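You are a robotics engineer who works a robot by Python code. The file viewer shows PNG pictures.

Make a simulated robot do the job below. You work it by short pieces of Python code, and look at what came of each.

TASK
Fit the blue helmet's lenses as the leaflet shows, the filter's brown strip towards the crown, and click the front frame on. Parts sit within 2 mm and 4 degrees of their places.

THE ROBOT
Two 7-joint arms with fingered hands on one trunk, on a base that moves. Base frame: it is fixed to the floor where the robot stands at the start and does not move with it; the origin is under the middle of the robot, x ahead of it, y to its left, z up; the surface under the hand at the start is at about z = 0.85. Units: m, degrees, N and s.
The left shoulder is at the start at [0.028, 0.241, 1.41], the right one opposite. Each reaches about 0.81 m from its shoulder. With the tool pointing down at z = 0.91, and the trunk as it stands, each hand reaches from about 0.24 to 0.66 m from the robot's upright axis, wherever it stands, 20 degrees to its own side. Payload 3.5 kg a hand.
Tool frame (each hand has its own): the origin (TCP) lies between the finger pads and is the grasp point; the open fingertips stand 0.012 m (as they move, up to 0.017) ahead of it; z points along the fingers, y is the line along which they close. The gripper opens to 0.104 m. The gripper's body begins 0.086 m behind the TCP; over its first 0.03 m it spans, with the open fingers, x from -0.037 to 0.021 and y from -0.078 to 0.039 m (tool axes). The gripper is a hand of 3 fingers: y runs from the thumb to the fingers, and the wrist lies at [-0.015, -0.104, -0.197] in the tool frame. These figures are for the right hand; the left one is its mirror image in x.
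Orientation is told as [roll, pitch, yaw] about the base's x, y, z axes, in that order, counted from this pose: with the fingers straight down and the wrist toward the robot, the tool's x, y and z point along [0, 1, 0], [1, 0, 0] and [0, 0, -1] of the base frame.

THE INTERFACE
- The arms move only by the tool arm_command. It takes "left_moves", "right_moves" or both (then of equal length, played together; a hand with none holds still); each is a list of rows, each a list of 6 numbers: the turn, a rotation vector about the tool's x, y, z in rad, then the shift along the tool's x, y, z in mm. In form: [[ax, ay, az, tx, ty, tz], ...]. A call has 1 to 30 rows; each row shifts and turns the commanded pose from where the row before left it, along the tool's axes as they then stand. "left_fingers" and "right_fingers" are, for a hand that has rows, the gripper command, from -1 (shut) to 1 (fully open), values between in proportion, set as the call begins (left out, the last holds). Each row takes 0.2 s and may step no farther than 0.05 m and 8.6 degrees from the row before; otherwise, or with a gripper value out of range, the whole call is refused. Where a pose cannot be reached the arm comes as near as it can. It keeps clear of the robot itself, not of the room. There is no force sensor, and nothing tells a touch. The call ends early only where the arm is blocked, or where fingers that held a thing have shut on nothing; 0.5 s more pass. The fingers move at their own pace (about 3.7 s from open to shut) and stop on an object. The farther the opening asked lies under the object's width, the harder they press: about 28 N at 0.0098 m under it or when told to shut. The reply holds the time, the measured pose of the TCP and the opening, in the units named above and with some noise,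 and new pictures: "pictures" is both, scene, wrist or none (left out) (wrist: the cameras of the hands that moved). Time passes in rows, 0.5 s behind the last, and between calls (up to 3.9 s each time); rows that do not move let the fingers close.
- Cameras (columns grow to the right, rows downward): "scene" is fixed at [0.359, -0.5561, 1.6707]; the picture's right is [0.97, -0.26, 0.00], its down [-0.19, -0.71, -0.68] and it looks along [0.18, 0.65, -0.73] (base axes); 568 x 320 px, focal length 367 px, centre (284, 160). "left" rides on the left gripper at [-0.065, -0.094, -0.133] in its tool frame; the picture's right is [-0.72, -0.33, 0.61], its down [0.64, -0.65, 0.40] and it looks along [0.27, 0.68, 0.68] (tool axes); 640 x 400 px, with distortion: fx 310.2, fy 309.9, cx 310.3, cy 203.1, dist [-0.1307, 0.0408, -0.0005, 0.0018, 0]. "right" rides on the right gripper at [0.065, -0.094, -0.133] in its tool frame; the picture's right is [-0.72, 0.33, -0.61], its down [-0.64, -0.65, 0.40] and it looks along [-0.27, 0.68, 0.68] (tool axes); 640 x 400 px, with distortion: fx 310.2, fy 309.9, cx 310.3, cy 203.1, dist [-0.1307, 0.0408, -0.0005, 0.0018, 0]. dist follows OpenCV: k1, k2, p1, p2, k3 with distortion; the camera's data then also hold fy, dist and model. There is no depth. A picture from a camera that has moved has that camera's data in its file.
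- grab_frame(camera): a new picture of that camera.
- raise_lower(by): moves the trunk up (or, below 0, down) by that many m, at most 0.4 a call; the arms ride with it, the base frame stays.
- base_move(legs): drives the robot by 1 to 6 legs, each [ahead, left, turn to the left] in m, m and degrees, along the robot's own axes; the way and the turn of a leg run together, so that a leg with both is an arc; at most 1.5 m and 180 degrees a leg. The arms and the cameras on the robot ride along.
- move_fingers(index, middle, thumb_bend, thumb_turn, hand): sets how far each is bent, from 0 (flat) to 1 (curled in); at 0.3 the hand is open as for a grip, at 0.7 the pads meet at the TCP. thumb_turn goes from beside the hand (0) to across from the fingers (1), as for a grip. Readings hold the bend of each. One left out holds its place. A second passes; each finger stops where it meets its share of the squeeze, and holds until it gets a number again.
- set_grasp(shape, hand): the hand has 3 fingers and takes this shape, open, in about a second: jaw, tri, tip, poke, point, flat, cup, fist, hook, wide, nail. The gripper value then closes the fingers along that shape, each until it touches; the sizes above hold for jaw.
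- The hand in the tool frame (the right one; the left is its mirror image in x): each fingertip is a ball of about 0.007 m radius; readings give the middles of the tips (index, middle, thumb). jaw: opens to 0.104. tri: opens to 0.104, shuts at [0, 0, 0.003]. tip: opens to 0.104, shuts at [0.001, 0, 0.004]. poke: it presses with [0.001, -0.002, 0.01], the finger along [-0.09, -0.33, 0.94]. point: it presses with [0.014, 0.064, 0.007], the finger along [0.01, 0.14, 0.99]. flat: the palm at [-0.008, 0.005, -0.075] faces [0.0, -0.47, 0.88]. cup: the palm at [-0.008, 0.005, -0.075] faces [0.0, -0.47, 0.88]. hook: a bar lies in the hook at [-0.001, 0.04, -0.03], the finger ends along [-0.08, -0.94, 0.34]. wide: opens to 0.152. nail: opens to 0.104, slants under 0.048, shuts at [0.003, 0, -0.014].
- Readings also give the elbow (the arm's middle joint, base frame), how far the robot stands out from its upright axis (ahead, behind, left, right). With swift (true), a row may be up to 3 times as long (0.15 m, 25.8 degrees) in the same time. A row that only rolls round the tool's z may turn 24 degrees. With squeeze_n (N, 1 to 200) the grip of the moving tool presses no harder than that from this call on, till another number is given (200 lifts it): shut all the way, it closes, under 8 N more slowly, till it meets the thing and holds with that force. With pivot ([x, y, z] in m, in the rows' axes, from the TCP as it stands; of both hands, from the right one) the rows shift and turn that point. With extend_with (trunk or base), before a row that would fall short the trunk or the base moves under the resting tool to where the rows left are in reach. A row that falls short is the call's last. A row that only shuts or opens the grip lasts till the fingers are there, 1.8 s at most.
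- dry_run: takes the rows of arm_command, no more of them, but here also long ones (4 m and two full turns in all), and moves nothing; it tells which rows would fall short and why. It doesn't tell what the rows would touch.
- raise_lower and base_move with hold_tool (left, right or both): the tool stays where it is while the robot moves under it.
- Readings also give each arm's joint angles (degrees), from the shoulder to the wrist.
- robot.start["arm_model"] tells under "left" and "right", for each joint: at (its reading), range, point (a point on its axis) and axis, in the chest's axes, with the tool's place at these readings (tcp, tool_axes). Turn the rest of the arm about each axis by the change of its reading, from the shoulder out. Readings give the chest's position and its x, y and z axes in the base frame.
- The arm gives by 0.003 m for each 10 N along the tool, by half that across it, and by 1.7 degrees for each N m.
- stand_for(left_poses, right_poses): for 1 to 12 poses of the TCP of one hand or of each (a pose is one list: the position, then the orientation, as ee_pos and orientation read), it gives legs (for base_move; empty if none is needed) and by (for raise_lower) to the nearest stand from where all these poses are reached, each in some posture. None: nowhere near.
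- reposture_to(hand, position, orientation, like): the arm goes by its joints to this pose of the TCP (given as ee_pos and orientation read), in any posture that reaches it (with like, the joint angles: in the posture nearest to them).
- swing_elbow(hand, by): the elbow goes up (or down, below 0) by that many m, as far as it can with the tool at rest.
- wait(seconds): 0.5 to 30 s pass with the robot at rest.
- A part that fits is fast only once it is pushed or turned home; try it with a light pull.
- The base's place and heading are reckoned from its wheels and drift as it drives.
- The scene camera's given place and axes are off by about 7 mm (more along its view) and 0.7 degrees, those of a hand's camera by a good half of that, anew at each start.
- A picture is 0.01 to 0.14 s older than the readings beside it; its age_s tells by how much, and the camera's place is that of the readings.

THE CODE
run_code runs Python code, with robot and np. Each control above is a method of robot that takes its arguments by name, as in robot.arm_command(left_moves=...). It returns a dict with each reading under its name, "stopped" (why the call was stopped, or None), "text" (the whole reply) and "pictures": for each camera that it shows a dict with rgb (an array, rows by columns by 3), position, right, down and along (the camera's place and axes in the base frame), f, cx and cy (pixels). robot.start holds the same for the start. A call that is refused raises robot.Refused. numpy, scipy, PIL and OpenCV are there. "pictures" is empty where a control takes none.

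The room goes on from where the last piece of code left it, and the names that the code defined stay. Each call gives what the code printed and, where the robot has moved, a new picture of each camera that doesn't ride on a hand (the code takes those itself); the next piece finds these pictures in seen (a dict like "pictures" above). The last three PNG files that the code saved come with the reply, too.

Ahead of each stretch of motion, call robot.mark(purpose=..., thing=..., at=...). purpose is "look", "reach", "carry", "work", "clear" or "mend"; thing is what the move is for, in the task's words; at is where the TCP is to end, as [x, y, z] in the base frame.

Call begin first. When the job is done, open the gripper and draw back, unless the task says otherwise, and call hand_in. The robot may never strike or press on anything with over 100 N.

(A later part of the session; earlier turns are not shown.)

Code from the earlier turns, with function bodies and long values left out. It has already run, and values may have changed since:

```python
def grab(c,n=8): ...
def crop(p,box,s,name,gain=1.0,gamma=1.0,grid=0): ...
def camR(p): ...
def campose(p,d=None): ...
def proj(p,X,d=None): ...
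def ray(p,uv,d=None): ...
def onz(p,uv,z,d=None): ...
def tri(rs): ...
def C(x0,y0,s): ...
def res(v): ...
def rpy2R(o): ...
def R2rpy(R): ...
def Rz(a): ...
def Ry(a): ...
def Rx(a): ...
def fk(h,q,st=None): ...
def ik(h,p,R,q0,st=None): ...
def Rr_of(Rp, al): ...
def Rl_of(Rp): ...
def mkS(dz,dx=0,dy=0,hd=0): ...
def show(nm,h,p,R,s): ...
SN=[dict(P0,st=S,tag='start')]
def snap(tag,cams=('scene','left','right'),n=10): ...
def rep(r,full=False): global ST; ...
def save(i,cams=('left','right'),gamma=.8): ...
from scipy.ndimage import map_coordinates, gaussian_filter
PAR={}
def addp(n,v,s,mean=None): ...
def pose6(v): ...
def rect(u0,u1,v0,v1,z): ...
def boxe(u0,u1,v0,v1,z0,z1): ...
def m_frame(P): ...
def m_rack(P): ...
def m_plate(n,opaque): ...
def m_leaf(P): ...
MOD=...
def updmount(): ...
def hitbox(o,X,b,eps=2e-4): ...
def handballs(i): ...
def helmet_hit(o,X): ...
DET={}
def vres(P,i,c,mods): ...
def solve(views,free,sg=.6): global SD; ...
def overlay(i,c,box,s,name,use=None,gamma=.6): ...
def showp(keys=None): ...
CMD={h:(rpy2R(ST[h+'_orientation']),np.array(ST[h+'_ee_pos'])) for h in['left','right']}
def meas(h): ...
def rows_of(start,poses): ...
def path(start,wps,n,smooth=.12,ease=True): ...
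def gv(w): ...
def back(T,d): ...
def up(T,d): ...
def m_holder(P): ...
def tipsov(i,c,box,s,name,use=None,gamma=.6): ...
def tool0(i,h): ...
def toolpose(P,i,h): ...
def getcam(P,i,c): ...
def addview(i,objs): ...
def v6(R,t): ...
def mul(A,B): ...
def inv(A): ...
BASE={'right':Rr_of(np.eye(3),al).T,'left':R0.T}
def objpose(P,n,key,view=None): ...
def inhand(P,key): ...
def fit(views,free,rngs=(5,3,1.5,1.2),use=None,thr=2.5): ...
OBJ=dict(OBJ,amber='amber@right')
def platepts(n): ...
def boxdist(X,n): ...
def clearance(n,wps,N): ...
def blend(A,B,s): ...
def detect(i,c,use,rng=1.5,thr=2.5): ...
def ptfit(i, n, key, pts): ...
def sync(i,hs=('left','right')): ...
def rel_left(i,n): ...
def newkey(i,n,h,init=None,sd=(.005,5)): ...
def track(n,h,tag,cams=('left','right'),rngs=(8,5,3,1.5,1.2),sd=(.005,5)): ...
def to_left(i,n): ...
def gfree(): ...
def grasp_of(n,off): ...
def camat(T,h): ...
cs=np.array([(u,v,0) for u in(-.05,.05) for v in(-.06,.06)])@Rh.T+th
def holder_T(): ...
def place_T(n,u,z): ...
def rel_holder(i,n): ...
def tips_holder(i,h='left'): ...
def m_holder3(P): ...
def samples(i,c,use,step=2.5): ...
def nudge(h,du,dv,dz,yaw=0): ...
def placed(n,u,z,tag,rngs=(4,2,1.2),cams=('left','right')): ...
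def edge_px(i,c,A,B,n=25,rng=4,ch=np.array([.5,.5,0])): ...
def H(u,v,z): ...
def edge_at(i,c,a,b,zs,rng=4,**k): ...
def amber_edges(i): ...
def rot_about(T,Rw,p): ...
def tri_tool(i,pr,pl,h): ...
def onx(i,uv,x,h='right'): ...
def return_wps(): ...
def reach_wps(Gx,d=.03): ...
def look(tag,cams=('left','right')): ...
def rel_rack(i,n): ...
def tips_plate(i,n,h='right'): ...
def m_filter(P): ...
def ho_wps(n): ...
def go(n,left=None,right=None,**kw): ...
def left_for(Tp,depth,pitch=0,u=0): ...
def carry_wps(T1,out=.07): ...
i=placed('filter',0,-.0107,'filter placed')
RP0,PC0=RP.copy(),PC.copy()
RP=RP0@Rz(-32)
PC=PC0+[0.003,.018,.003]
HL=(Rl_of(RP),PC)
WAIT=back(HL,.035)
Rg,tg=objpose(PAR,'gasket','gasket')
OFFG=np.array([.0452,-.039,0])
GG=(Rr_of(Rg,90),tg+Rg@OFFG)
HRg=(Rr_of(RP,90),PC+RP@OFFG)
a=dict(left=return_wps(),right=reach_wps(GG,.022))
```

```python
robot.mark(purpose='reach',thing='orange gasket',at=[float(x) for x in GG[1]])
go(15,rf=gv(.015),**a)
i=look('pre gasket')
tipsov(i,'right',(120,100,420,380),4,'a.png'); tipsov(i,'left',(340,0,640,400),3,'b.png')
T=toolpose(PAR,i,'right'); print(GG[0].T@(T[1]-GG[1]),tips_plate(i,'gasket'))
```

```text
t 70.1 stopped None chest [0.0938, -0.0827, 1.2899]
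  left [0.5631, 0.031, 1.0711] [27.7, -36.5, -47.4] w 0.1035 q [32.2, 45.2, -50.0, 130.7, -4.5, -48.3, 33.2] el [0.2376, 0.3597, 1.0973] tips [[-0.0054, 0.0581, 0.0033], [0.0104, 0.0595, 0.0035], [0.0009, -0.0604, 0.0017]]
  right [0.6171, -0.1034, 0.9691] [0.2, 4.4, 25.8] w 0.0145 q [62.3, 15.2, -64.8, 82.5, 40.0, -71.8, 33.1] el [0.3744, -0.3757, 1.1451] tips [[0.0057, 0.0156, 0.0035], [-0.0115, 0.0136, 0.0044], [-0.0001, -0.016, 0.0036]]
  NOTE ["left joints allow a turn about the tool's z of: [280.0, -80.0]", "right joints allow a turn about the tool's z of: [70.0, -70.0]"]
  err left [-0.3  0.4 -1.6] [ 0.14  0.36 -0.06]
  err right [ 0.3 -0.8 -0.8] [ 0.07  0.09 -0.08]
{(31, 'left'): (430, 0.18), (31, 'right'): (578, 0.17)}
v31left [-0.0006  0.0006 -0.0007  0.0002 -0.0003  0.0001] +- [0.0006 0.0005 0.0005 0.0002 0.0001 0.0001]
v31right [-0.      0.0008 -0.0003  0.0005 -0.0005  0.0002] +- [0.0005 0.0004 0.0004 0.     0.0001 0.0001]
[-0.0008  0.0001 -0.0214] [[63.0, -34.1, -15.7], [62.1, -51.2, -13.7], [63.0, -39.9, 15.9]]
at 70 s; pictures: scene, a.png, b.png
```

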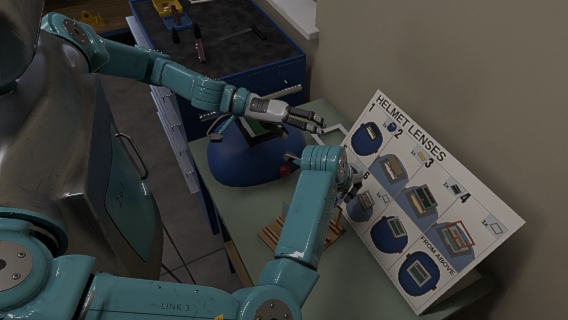

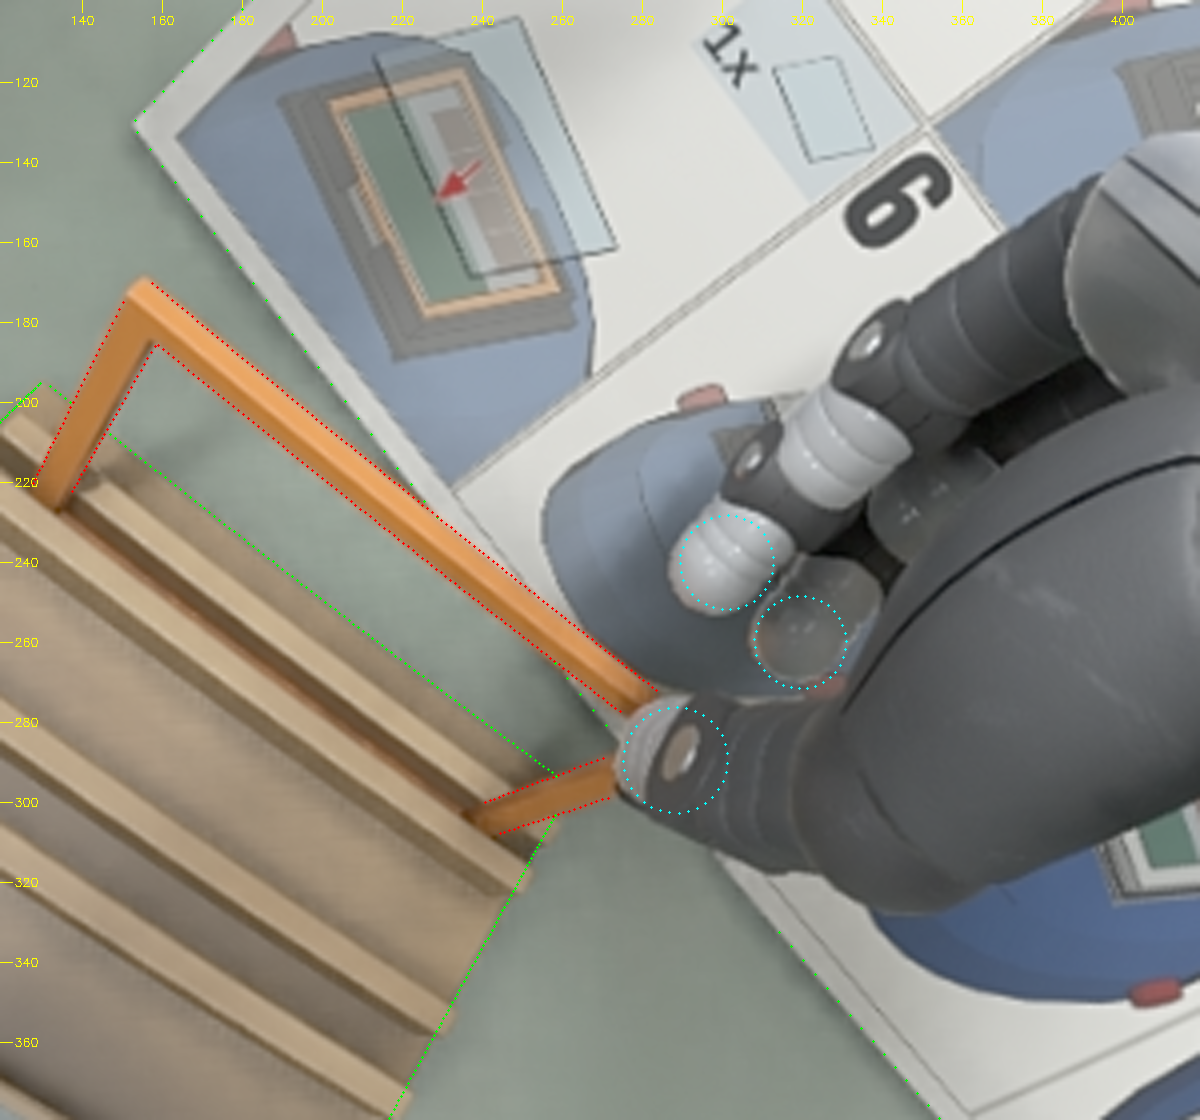

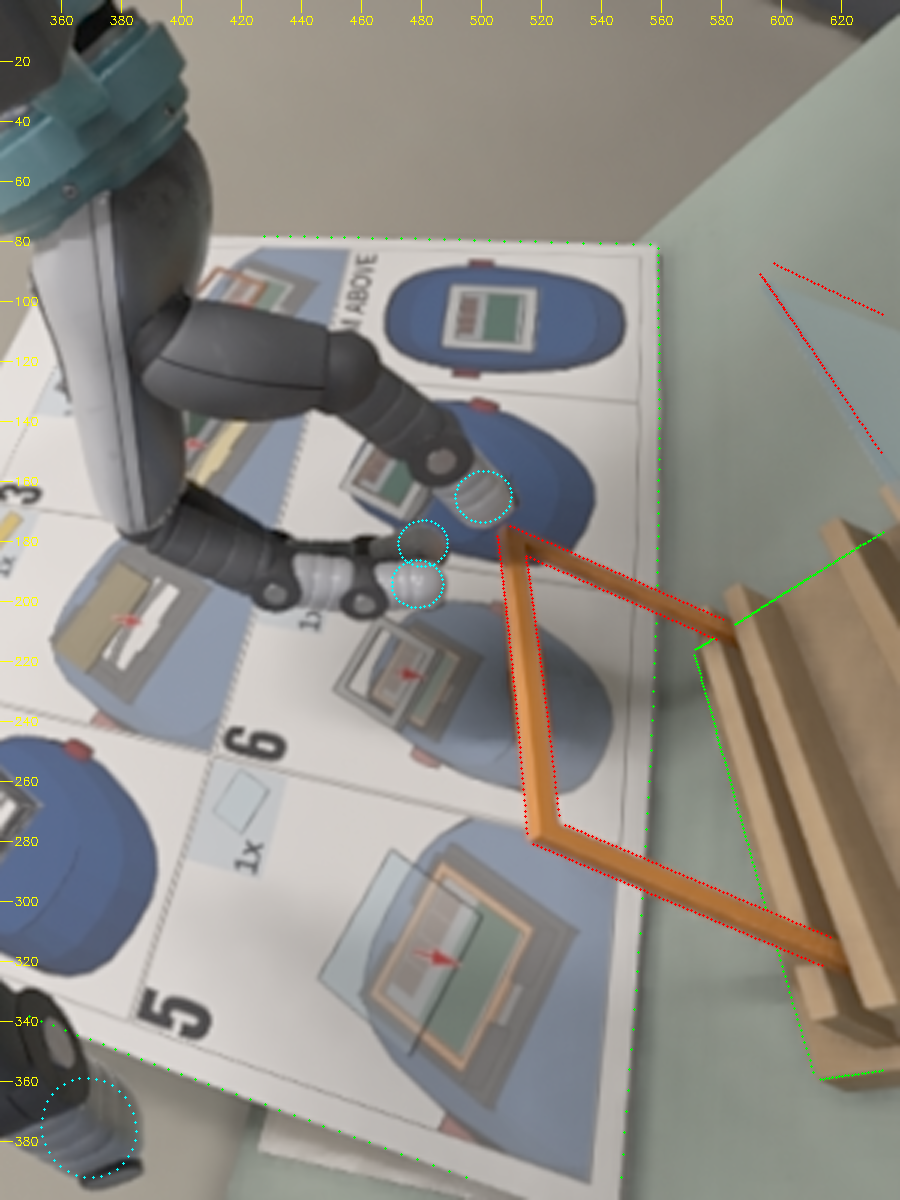

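```python
sync(31)
GG=(GG[0],tg+Rg@[.0453,-.038,0])
go(3,right=[GG])
i=look('at gasket'); tp=tips_plate(i,'gasket'); print(tp)
if abs(np.mean([t[0] for t in tp])-41.7)<1.2:
    go(1,rf=-1,squeeze_n=7); go(3,rf=-1)
    def to_right(i,n):
        T=mul(inv(toolpose(PAR,i,'right')),objpose(PAR,n,OBJ[n],i)); k=f'{n}@right{i}'; addp(k,v6(BASE['right'].T@T[0],BASE['right'].T@T[1]),[.005]*3+[5]*3); OBJ[n]=k
    to_right(i,'gasket')
    i=track('gasket','right','gasket pinched',rngs=(4,2,1.2)); print(rel_rack(i,'gasket'),tips_plate(i,'gasket'))
tipsov(i,'right',(120,100,420,380),4,'a.png'); tipsov(i,'left',(440,100,640,380),4,'b.png')
```

```text
t 71.0 stopped None chest [0.0938, -0.0826, 1.2899]
  left [0.5627, 0.0314, 1.0712] [27.6, -36.6, -47.3] w 0.1035 q [32.1, 45.2, -49.9, 130.8, -4.5, -48.4, 33.3] el [0.2376, 0.3597, 1.0973] tips [[-0.0054, 0.0581, 0.0033], [0.0104, 0.0595, 0.0035], [0.0009, -0.0604, 0.0017]]
  right [0.6147, -0.1022, 0.9486] [0.3, 4.5, 25.8] w 0.0145 q [60.4, 14.9, -65.5, 81.1, 38.5, -69.6, 33.1] el [0.3694, -0.3758, 1.1331] tips [[0.0057, 0.0156, 0.0035], [-0.0115, 0.0136, 0.0044], [-0.0001, -0.016, 0.0036]]
  NOTE ["right joints allow a turn about the tool's z of: [60.0, -70.0]"]
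  err right [-0.2  0.2  0.5] [ 0.11  0.23 -0.09]
{(32, 'left'): (414, 0.16), (32, 'right'): (543, 0.17)}
v32left [-0.0002  0.0006 -0.0008  0.0001 -0.0004  0.0001] +- [0.0005 0.0005 0.0005 0.0001 0.0001 0.0001]
v32right [-0.0005  0.0014  0.0001 -0.0001  0.0003  0.0006] +- [0.0005 0.0004 0.0004 0.0001 0.0001 0.0001]
[[43.0, -32.0, -16.1], [42.0, -49.2, -14.0], [42.9, -37.7, 15.6]]
t 72.2 stopped None chest [0.0938, -0.0826, 1.2899]
  left [0.5627, 0.0313, 1.0712] [27.6, -36.6, -47.3] w 0.1035 q [32.1, 45.2, -49.9, 130.8, -4.5, -48.4, 33.3] el [0.2376, 0.3597, 1.0973] tips [[-0.0054, 0.0581, 0.0033], [0.0104, 0.0595, 0.0035], [0.0009, -0.0604, 0.0017]]
  right [0.6147, -0.1025, 0.949] [0.3, 4.4, 25.8] w 0.0005 q [60.4, 14.9, -65.5, 81.3, 38.5, -69.7, 33.2] el [0.3694, -0.3758, 1.1331] tips [[0.0058, 0.0048, 0.0039], [-0.0108, 0.007, 0.0032], [0.0001, -0.0084, 0.003]]
  NOTE ["right joints allow a turn about the tool's z of: [60.0, -70.0]"]
  err right [-0.2 -0.1  0.9] [ 0.16  0.14 -0.09]
t 72.9 stopped None chest [0.0938, -0.0826, 1.2899]
  left [0.5627, 0.0313, 1.0713] [27.6, -36.6, -47.3] w 0.1035 q [32.1, 45.2, -49.9, 130.8, -4.5, -48.4, 33.3] el [0.2376, 0.3597, 1.0973] tips [[-0.0054, 0.0581, 0.0033], [0.0104, 0.0595, 0.0035], [0.0009, -0.0604, 0.0017]]
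  right [0.6147, -0.1025, 0.9491] [0.3, 4.4, 25.8] w 0.0002 q [60.4, 14.9, -65.5, 81.3, 38.5, -69.6, 33.2] el [0.3694, -0.3758, 1.1331] tips [[0.0061, 0.0055, 0.0041], [-0.0108, 0.007, 0.0032], [0.0001, -0.0084, 0.003]]
  NOTE ["right joints allow a turn about the tool's z of: [60.0, -70.0]"]
  err right [-0.2 -0.1  1. ] [ 0.16  0.14 -0.09]
{(33, 'left'): (215, 0.26), (33, 'right'): (369, 0.15)}
v33left [-0.0009  0.0011 -0.0009  0.0005 -0.0001 -0.    ] +- [0.0006 0.0006 0.0006 0.0001 0.0001 0.0002]
v33right [-0.0001  0.0001  0.0001 -0.0004  0.0004  0.0002] +- [0.0005 0.0006 0.0004 0.0001 0.0001 0.0001]
{(33, 'left'): (420, 0.2), (33, 'right'): (668, 0.17)}
gasket@right33 [ -0.02     0.0569   0.0009   0.2944   0.2568 -32.1867] +- [0.0002 0.0001 0.0001 0.06   0.0523 0.0932]
rel left [ -0.0242  -0.1285  -0.1497  30.4016 -41.0537  34.5996]
[-0.0003  0.0002  0.0007  0.2123  0.3103 -0.3932] [[43.1, -31.5, -6.0], [44.1, -48.4, -7.4], [44.2, -37.4, 7.9]]
at 73 s; pictures: scene, a.png, b.png
```

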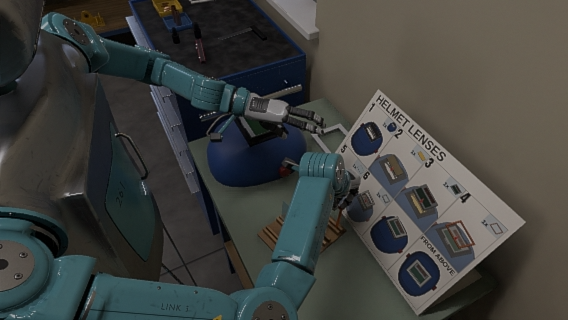

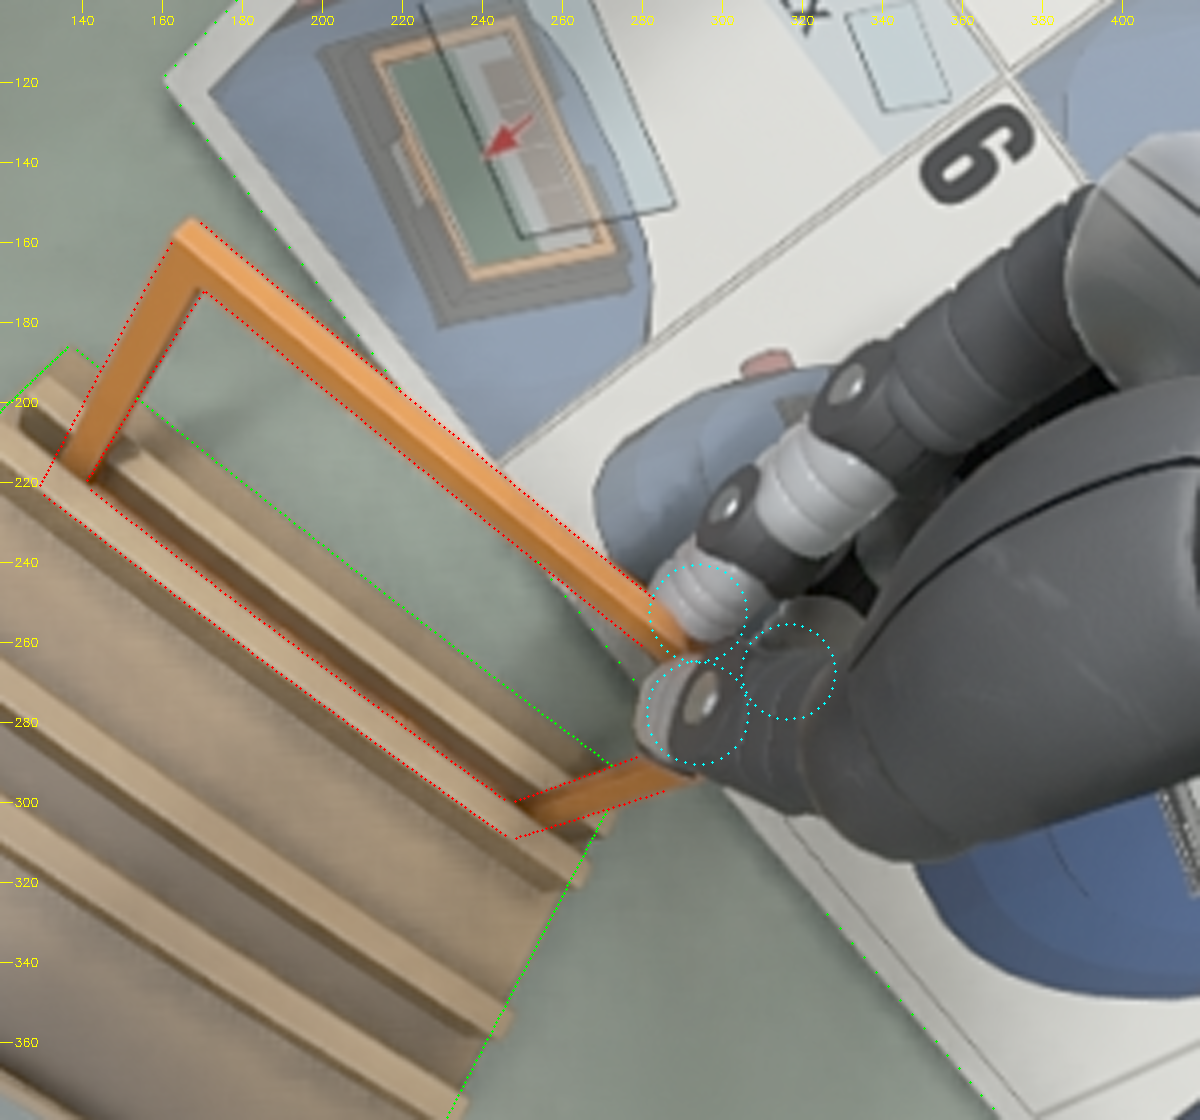

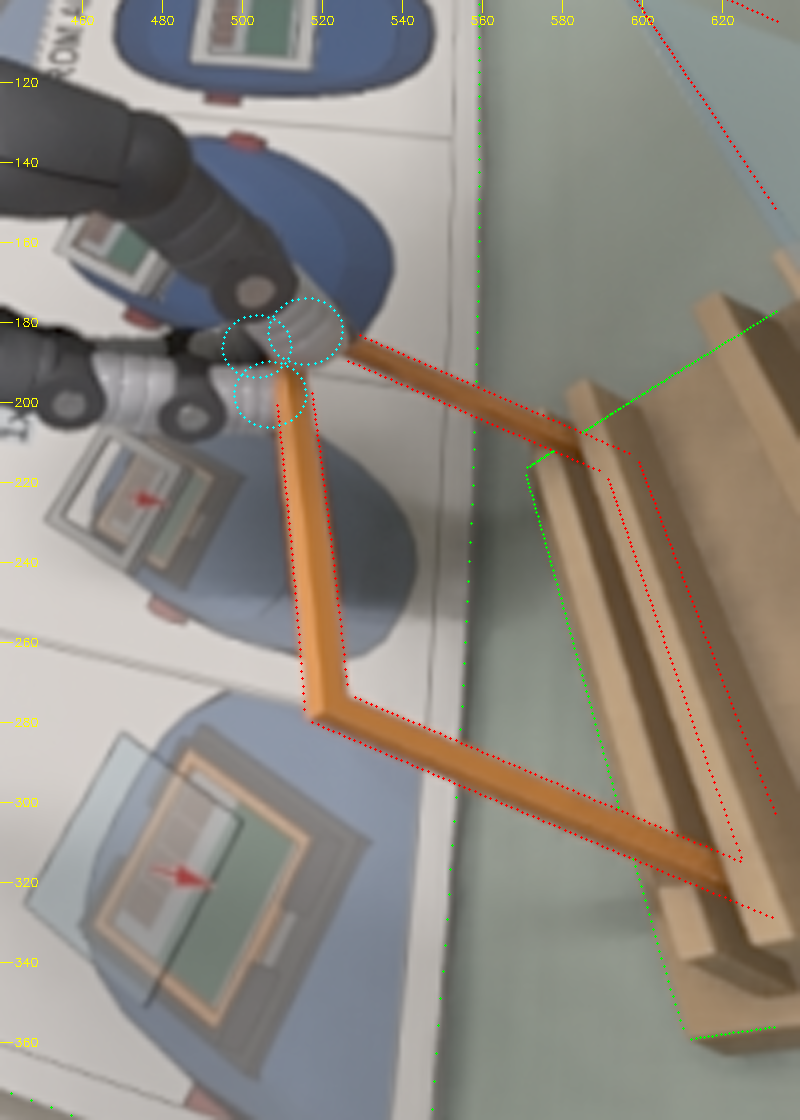

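```python
T=(CMD['right'][0],CMD['right'][1]+CMD['right'][0][:,2]*.0026)
robot.mark(purpose='mend',thing='orange gasket',at=[float(x) for x in T[1]])
go(1,rf=gv(.012)); go(2,right=[T])
go(4,rf=-1,squeeze_n=7)
i=track('gasket','right','gasket pinched 2',rngs=(6,4,2,1.2)); print(rel_rack(i,'gasket'),tips_plate(i,'gasket'))
tipsov(i,'right',(120,100,420,380),4,'a.png'); tipsov(i,'left',(440,100,640,380),4,'b.png')
```

```text
t 74.4 stopped None chest [0.0937, -0.0826, 1.2899]
  left [0.5626, 0.0313, 1.0713] [27.6, -36.6, -47.3] w 0.1035 q [32.1, 45.2, -49.9, 130.8, -4.5, -48.4, 33.3] el [0.2376, 0.3597, 1.0973] tips [[-0.0054, 0.0581, 0.0033], [0.0104, 0.0595, 0.0035], [0.0009, -0.0604, 0.0017]]
  right [0.6146, -0.1024, 0.9491] [0.3, 4.4, 25.8] w 0.0103 q [60.4, 14.9, -65.5, 81.3, 38.5, -69.6, 33.2] el [0.3694, -0.3758, 1.1331] tips [[0.0055, 0.0126, 0.0044], [-0.0108, 0.0122, 0.0039], [0.0001, -0.0136, 0.0028]]
  NOTE ["right joints allow a turn about the tool's z of: [60.0, -70.0]"]
  err right [-0.3  0.   1. ] [ 0.16  0.14 -0.09]
t 75.2 stopped None chest [0.0937, -0.0826, 1.2899]
  left [0.5626, 0.0313, 1.0713] [27.6, -36.6, -47.3] w 0.1035 q [32.1, 45.2, -49.9, 130.8, -4.5, -48.4, 33.3] el [0.2376, 0.3597, 1.0973] tips [[-0.0054, 0.0581, 0.0033], [0.0104, 0.0595, 0.0035], [0.0009, -0.0604, 0.0017]]
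  right [0.6146, -0.102, 0.9453] [0.2, 4.4, 25.8] w 0.0108 q [60.1, 14.9, -65.6, 81.1, 38.2, -69.3, 33.2] el [0.3678, -0.3746, 1.1335] tips [[0.0055, 0.0126, 0.0044], [-0.0105, 0.0141, 0.0042], [0.0001, -0.0136, 0.0028]]
  NOTE ["right joints allow a turn about the tool's z of: [60.0, -70.0]"]
  err right [-0.1  0.5 -0.2] [ 0.07  0.09 -0.08]
t 77.0 stopped None chest [0.0937, -0.0826, 1.2899]
  left [0.5626, 0.0313, 1.0713] [27.6, -36.6, -47.3] w 0.1035 q [32.1, 45.2, -49.9, 130.8, -4.5, -48.4, 33.3] el [0.2376, 0.3597, 1.0973] tips [[-0.0054, 0.0581, 0.0033], [0.0104, 0.0595, 0.0035], [0.0009, -0.0604, 0.0017]]
  right [0.6145, -0.102, 0.9453] [0.3, 4.4, 25.8] w 0.0003 q [60.1, 14.9, -65.6, 81.1, 38.2, -69.3, 33.2] el [0.3678, -0.3746, 1.1335] tips [[0.0059, 0.008, 0.0039], [-0.0116, 0.0078, 0.0042], [-0.0001, -0.0072, 0.003]]
  NOTE ["right joints allow a turn about the tool's z of: [60.0, -70.0]"]
  err right [-0.2  0.5 -0.2] [ 0.16  0.14 -0.09]
{(34, 'left'): (217, 0.26), (34, 'right'): (394, 0.22)}
v34left [-0.0009  0.001  -0.0008  0.0004 -0.     -0.    ] +- [0.0006 0.0006 0.0006 0.0001 0.0001 0.0002]
v34right [-0.0003 -0.0004 -0.0004 -0.0002 -0.0001  0.0007] +- [0.0005 0.0006 0.0004 0.0001 0.0001 0.0001]
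{(34, 'left'): (390, 0.2), (34, 'right'): (633, 0.19)}
gasket@right34 [ -0.0229   0.0582  -0.0017  -0.063   -0.4859 -31.7553] +- [0.0002 0.0001 0.0001 0.0667 0.0505 0.1066]
rel left [ -0.0276  -0.1307  -0.1548  30.0797 -41.9357  34.6128]
[-0.0065 -0.0001 -0.0007 -0.1326 -0.4551  0.0413] [[46.2, -31.5, -6.7], [45.8, -49.0, -6.6], [47.2, -37.5, 8.4]]
at 77 s; pictures: scene, a.png, b.png
```

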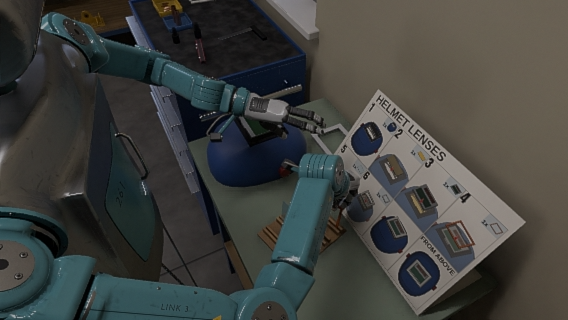

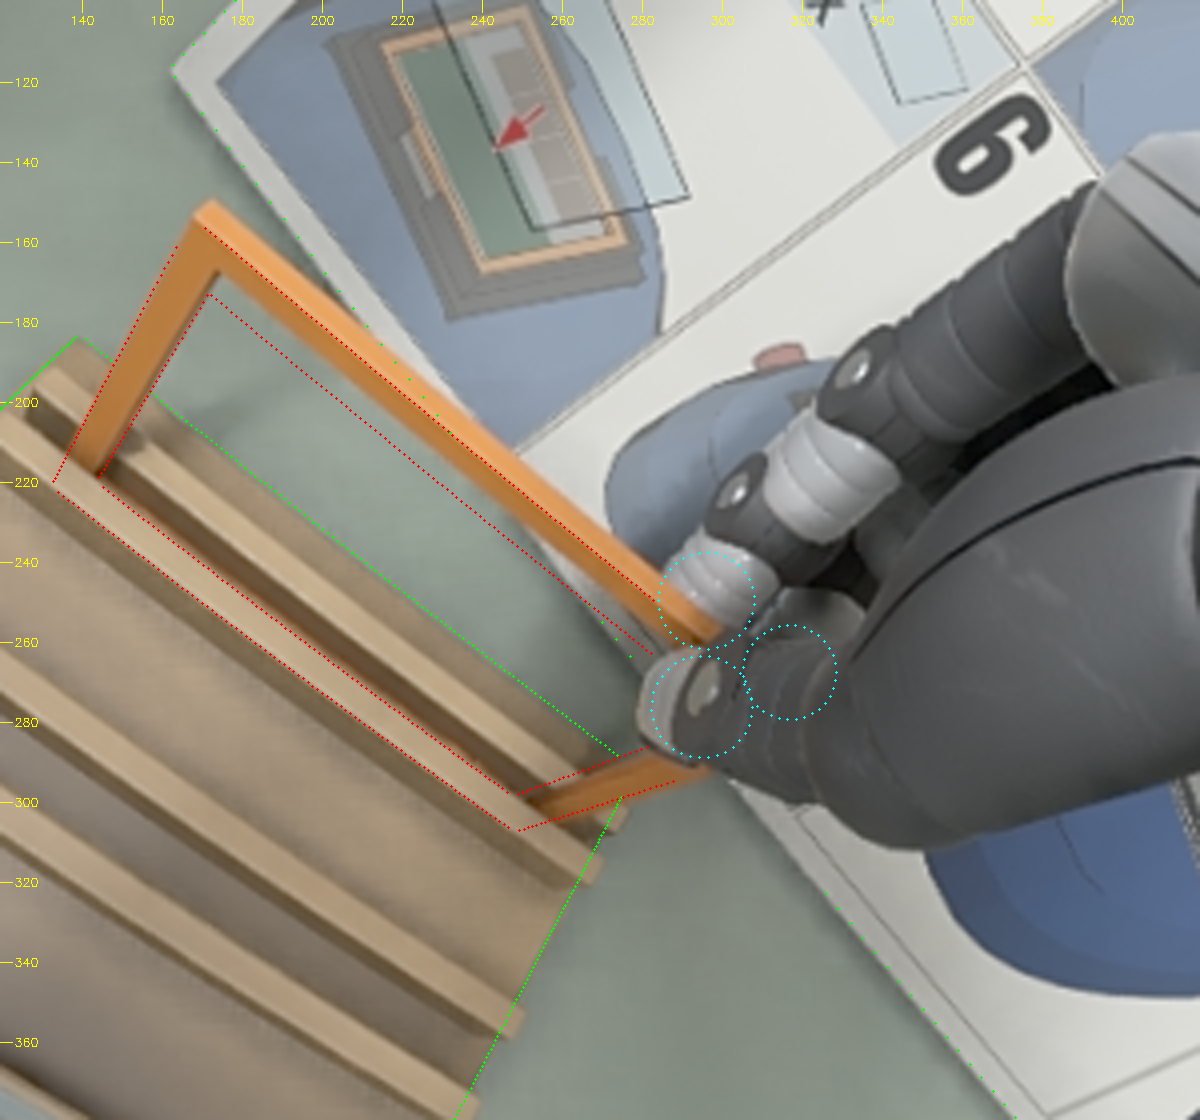

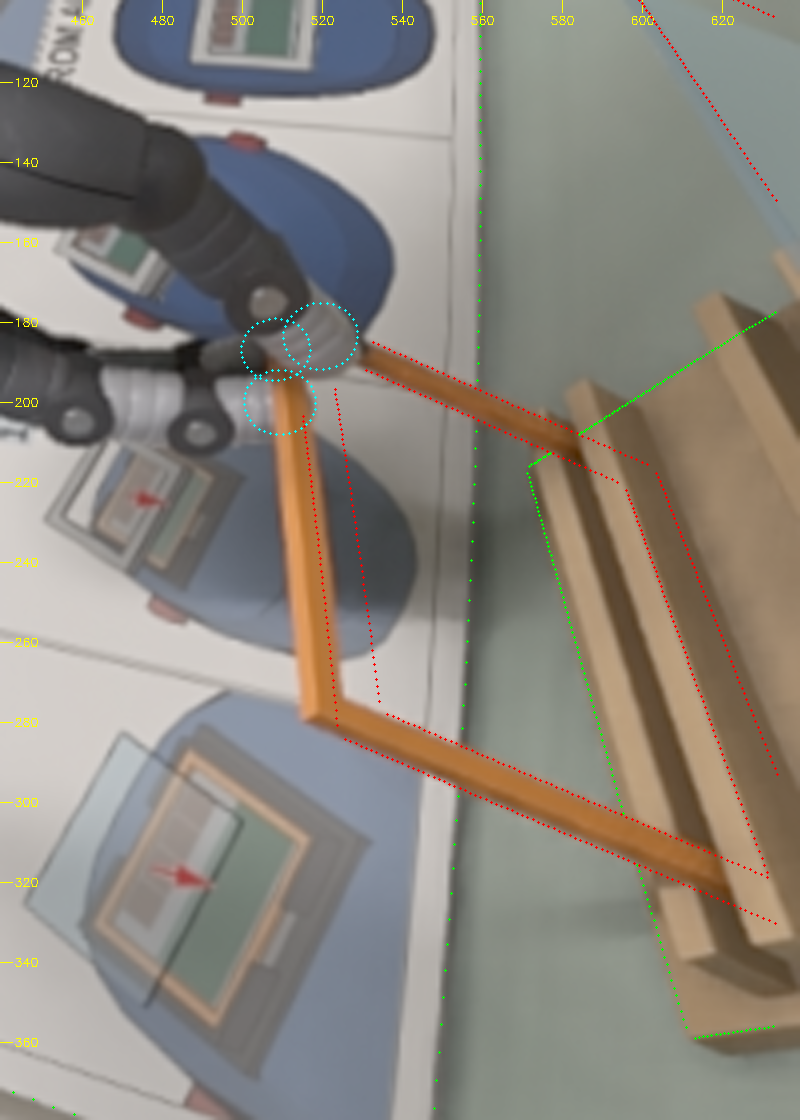

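```python
CHP={'gasket':np.array([.8,-.3,-.5]),'clear':np.array([-.75,.1,.65])}
def detect(i,c,use,rng=1.5,thr=2.5):
    sm=samples(i,c,use); im=SN[i][c]['rgb']; res={}
    if not sm: return res
    objs=SN[i]['objs']; cam=getcam(PAR,i,c)
    uv=np.array([s[3] for s in sm]); nn=np.array([s[4] for s in sm]); tg=np.c_[nn[:,1],-nn[:,0]]
    ds=np.arange(-rng-2,rng+2.01,.125)
    pts=uv[:,None,None]+nn[:,None,None]*ds[None,:,None,None]+tg[:,None,None]*np.array([-1.5,-.75,0,.75,1.5])[None,None,:,None]
    pr=np.stack([map_coordinates(im[...,k],[pts[...,1],pts[...,0]],order=3,mode='nearest').mean(2) for k in range(3)],-1)
    G3=pr[:,16:-8]-pr[:,8:-16]; GW=pr[:,24:]-pr[:,:-24]; dd=ds[12:-12]
    E={n:np.array(MOD[n](PAR)[0],float) for n in CHP if n in objs}; T={n:objpose(PAR,n,objs[n],i) for n in E}
    for j,s in enumerate(sm):
        g=np.linalg.norm(G3[j],axis=1)/np.sqrt(3); w=g; n=s[0]
        if n in CHP:
            e=E[n][s[1]]; X=e[0]+(e[1]-e[0])*s[2]; a,b=PAR[n+'_d'][:2]; Y=X.copy(); Y[2]=0
            if e[0][0]==e[1][0]: Y[0]=np.sign(X[0])*(a-.003)
            else: Y[1]=np.sign(X[1])*(b-.003)
            sg=np.sign((proj(cam,T[n][0]@Y+T[n][1])[0]-s[3])@s[4]); w=np.clip(sg*(GW[j]@CHP[n]),0,None)*(1 if n=='gasket' else 2); w=np.where(w>(10 if n=='gasket' else 2),np.sqrt(w*g),0)
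        k=np.where((g[1:-1]>g[:-2])&(g[1:-1]>=g[2:])&(g[1:-1]>thr)&(w[1:-1]>0)&(np.abs(dd[1:-1])<=rng))[0]+1
        if len(k)==0: continue
        k=k[np.argmax(w[k]*np.exp(-.5*(dd[k]/(rng*.7))**2))]
        res.setdefault(n,[]).append((s[1],s[2],*(s[3]+s[4]*dd[k]),*s[4],g[k]))
    return {n:np.array(v) for n,v in res.items()}
def refit(i,n,rngs,cams=('left','right')):
    k=SN[i]['objs'][n]; V=[(i,c) for c in cams]; vs=[f'v{i}{c}' for c in cams if c!='scene']
    for rng in rngs:
        for v in V: DET[v].pop(n,None); DET[v].update(detect(*v,[n],rng))
        r=solve(V,[k]+vs)
    print(r); showp([k])
T=mul(inv(toolpose(PAR,34,'right')),objpose(PAR,'gasket','gasket')); addp(OBJ['gasket'],v6(BASE['right'].T@T[0],BASE['right'].T@T[1]),[.005]*3+[5]*3)
refit(34,'gasket',(3,2,1.2)); print(rel_rack(34,'gasket'),tips_plate(34,'gasket'))
HR=mul((RP,PC),inv(inhand(PAR,OBJ['gasket'])))
robot.mark(purpose='carry',thing='orange gasket',at=[float(x) for x in HR[1]])
go(4,right=[back(CMD['right'],.025)])
i=track('gasket','right','gasket lifted',rngs=(8,5,3,2,1.2)); print(rel_rack(i,'gasket'),tips_plate(i,'gasket'))
tipsov(i,'right',(120,100,420,380),4,'a.png'); tipsov(i,'left',(440,100,640,380),4,'b.png')
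```

```text
{(34, 'left'): (409, 0.21), (34, 'right'): (663, 0.16)}
gasket@right34 [ -0.0177   0.0548  -0.0003   0.0792   0.8701 -32.1687] +- [0.0002 0.0001 0.0001 0.0662 0.0659 0.0985]
[-0.0003 -0.0001  0.0001  0.0317  0.9441 -0.3301] [[40.4, -31.1, -7.0], [40.1, -48.6, -6.8], [41.1, -37.1, 8.2]]
t 78.1 stopped None chest [0.0937, -0.0826, 1.29]
  left [0.5626, 0.0314, 1.0713] [27.6, -36.6, -47.3] w 0.1035 q [32.1, 45.2, -49.9, 130.8, -4.5, -48.4, 33.3] el [0.2376, 0.3597, 1.0973] tips [[-0.0054, 0.0581, 0.0033], [0.0104, 0.0595, 0.0035], [0.0009, -0.0604, 0.0017]]
  right [0.6161, -0.101, 0.9695] [0.2, 4.4, 25.8] w 0.0003 q [62.1, 14.8, -64.4, 82.7, 39.6, -72.4, 33.2] el [0.3754, -0.3734, 1.1404] tips [[0.0059, 0.008, 0.0039], [-0.0116, 0.0078, 0.0042], [-0.0001, -0.0072, 0.003]]
  NOTE ["right joints allow a turn about the tool's z of: [70.0, -70.0]"]
  err right [-0.3  0.7 -0.9] [ 0.07  0.09 -0.08]
{(35, 'left'): (160, 0.17), (35, 'right'): (402, 0.14)}
v35left [ 0.0001  0.0002 -0.0009 -0.0003 -0.0003  0.0001] +- [0.0006 0.0007 0.0005 0.0002 0.0001 0.0002]
v35right [ 0.0002 -0.0003 -0.0006 -0.0003  0.0007  0.0006] +- [0.0005 0.0006 0.0004 0.0001 0.0001 0.0001]
{(35, 'left'): (454, 0.17), (35, 'right'): (719, 0.15)}
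gasket@right35 [ -0.0182   0.0538  -0.0002  -1.2071   1.1522 -30.3493] +- [0.0001 0.0001 0.0001 0.058  0.0466 0.0731]
rel left [ -0.0082  -0.118   -0.1351  27.0331 -41.2223  37.3877]
[ 0.0237 -0.0007 -0.0002 -1.3015  1.1742  1.4887] [[39.4, -31.1, -7.6], [38.6, -48.6, -7.8], [39.8, -37.4, 7.5]]
at 78 s; pictures: scene, a.png, b.png
```

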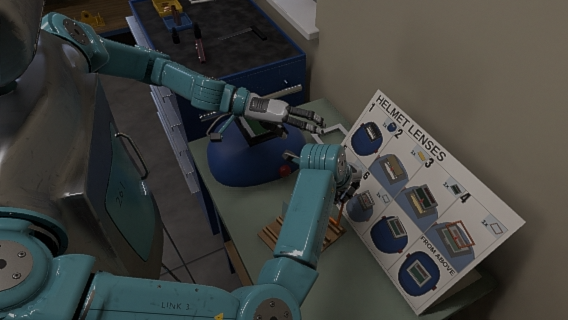

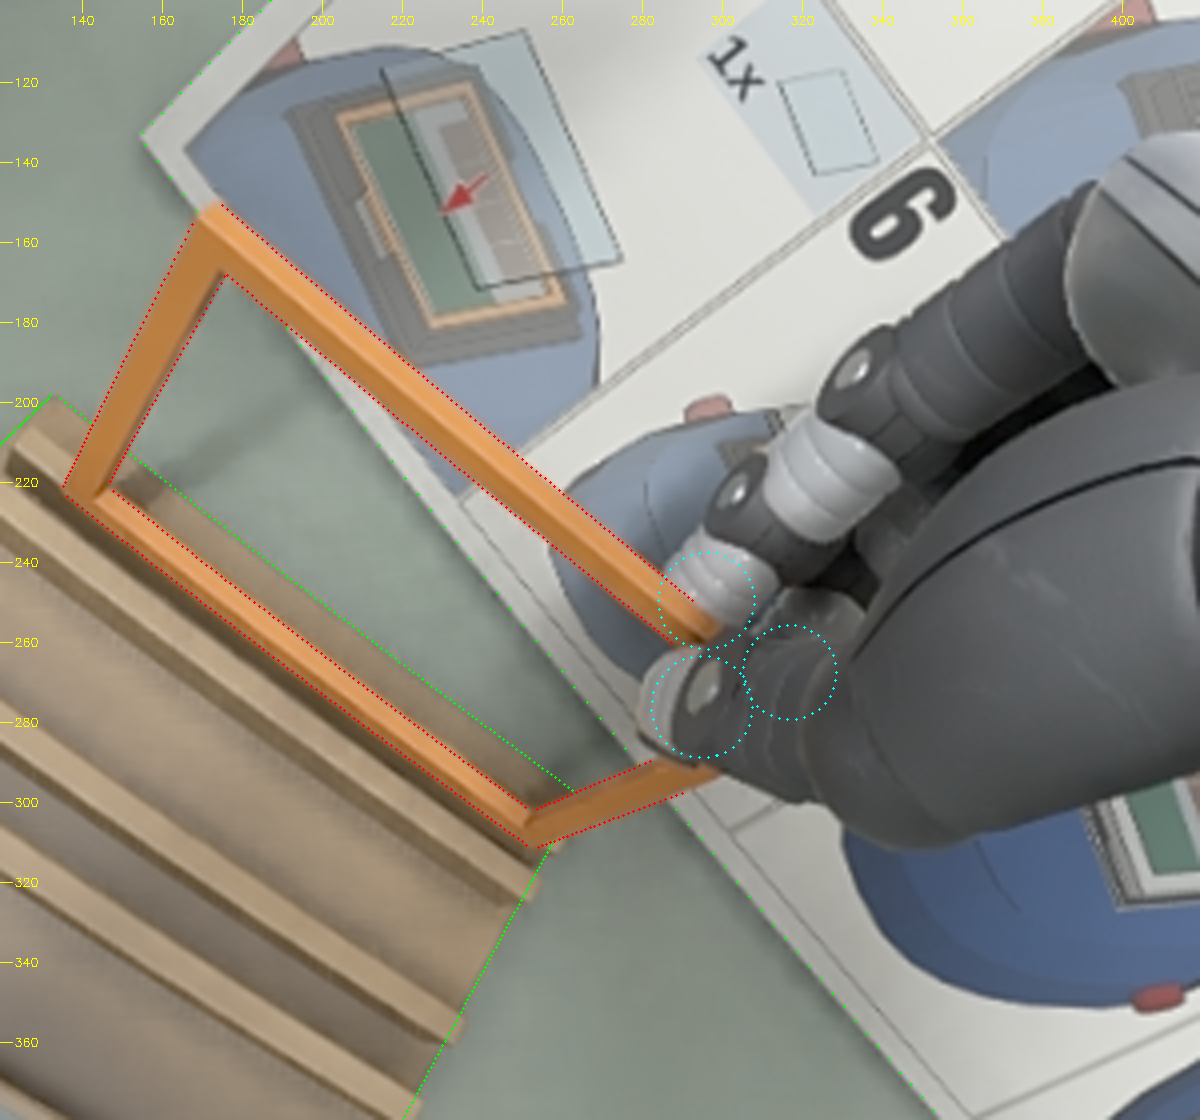

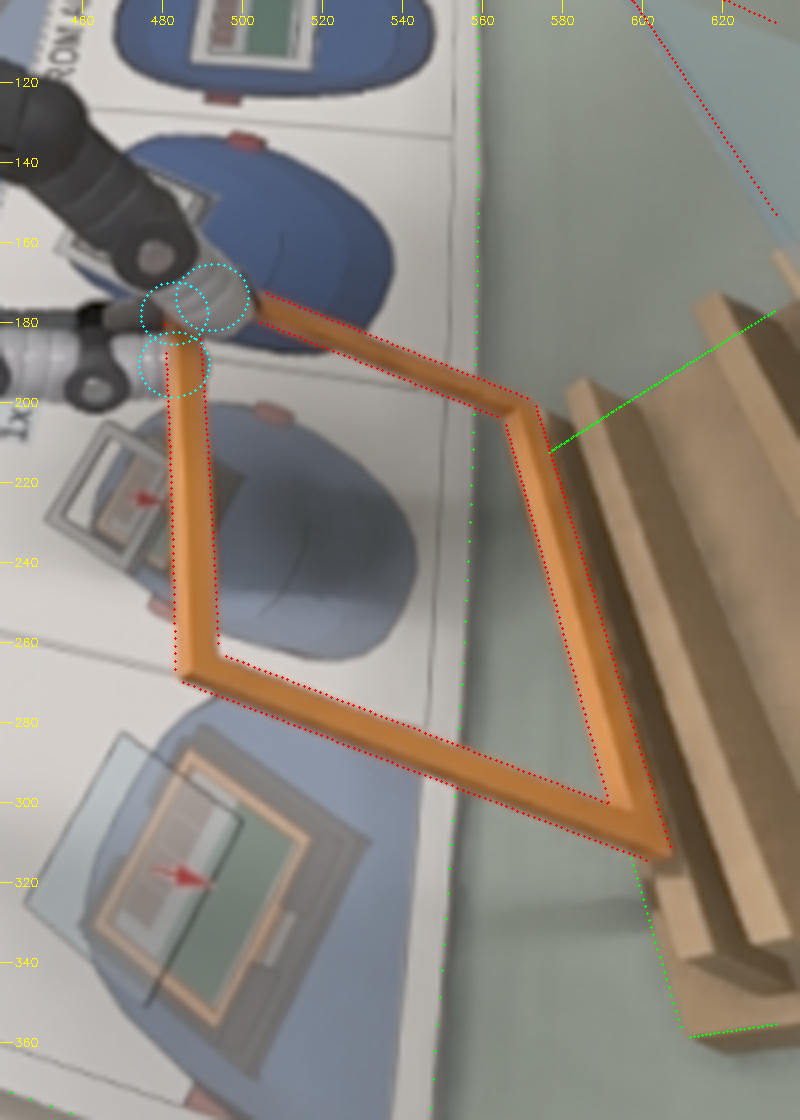

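```python
sync(35,['right']); wps=ho_wps('gasket'); wps[0]=(wps[0][0],wps[0][1]-[0,0,.025]); clearance('gasket',wps,14); print(go(14,right=wps,dry=True))
```

```text
[[102.  96.  85.  67.  50.  36.  28.  26.  27.  27.  26.  25.  24.  24.]
 [ 83.  81.  79.  75.  70.  62.  56.  53.  56.  63.  70.  80.  89.  95.]
 [ 56.  63.  73.  84.  96. 110. 118. 121. 122. 119. 116. 113. 111. 110.]]
every row is in reach
right fingertips at the last pose, as now bent (base frame): [[0.6, -0.02, 1.055], [0.593, -0.033, 1.048], [0.587, -0.024, 1.063]]
at 78 s; pictures: scene
```

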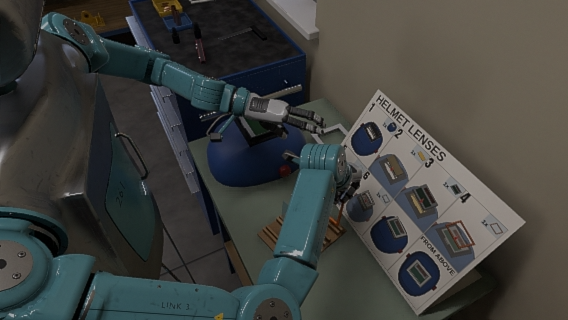

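```python
go(14,right=wps)
i=track('gasket','right','HO gasket',rngs=(12,8,5,3,2,1.2),sd=(.01,10)); print(tips_plate(i,'gasket'))
tipsov(i,'right',(100,120,400,390),4,'a.png'); tipsov(i,'left',(240,120,520,400),4,'b.png')
```

```text
t 82.2 stopped None chest [0.0936, -0.0827, 1.2904]
  left [0.5626, 0.0312, 1.0713] [27.6, -36.6, -47.3] w 0.1035 q [32.1, 45.2, -49.9, 130.8, -4.6, -48.3, 33.3] el [0.2394, 0.3553, 1.096] tips [[-0.0054, 0.0581, 0.0033], [0.0104, 0.0595, 0.0035], [0.0009, -0.0604, 0.0017]]
  right [0.5945, -0.0255, 1.0607] [33.6, 43.1, -5.6] w 0.0003 q [67.4, 1.3, -44.6, 61.5, 61.0, -90.8, 71.3] el [0.3948, -0.311, 1.1729] tips [[0.0059, 0.008, 0.0039], [-0.0116, 0.0078, 0.0042], [-0.0001, -0.0072, 0.003]]
  NOTE ["right joints allow a turn about the tool's z of: [30.0, -90.0]"]
  err right [0.7 1.8 0.7] [-0.36 -0.25  0.15]
{(36, 'left'): (218, 0.13), (36, 'right'): (805, 0.22)}
v36left [ 0.0001 -0.0001 -0.0009 -0.0003 -0.0003  0.0001] +- [0.0005 0.0006 0.0005 0.0001 0.0001 0.0002]
v36right [-0.0004  0.0006 -0.     -0.0005 -0.0004 -0.0002] +- [0.0004 0.0004 0.0004 0.0001 0.0001 0.0001]
{(36, 'left'): (463, 0.15), (36, 'right'): (1023, 0.16)}
gasket@right36 [ -0.0185   0.0539  -0.0009  -1.7237   0.7795 -30.0386] +- [0.0001 0.0001 0.0001 0.0822 0.0747 0.0648]
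rel left [ 0.0012  0.0017 -0.036  -0.2693 -0.8167  0.6223]
[[39.4, -31.1, -7.5], [38.5, -48.6, -7.8], [39.9, -37.6, 7.5]]
at 82 s; pictures: scene, a.png, b.png
```

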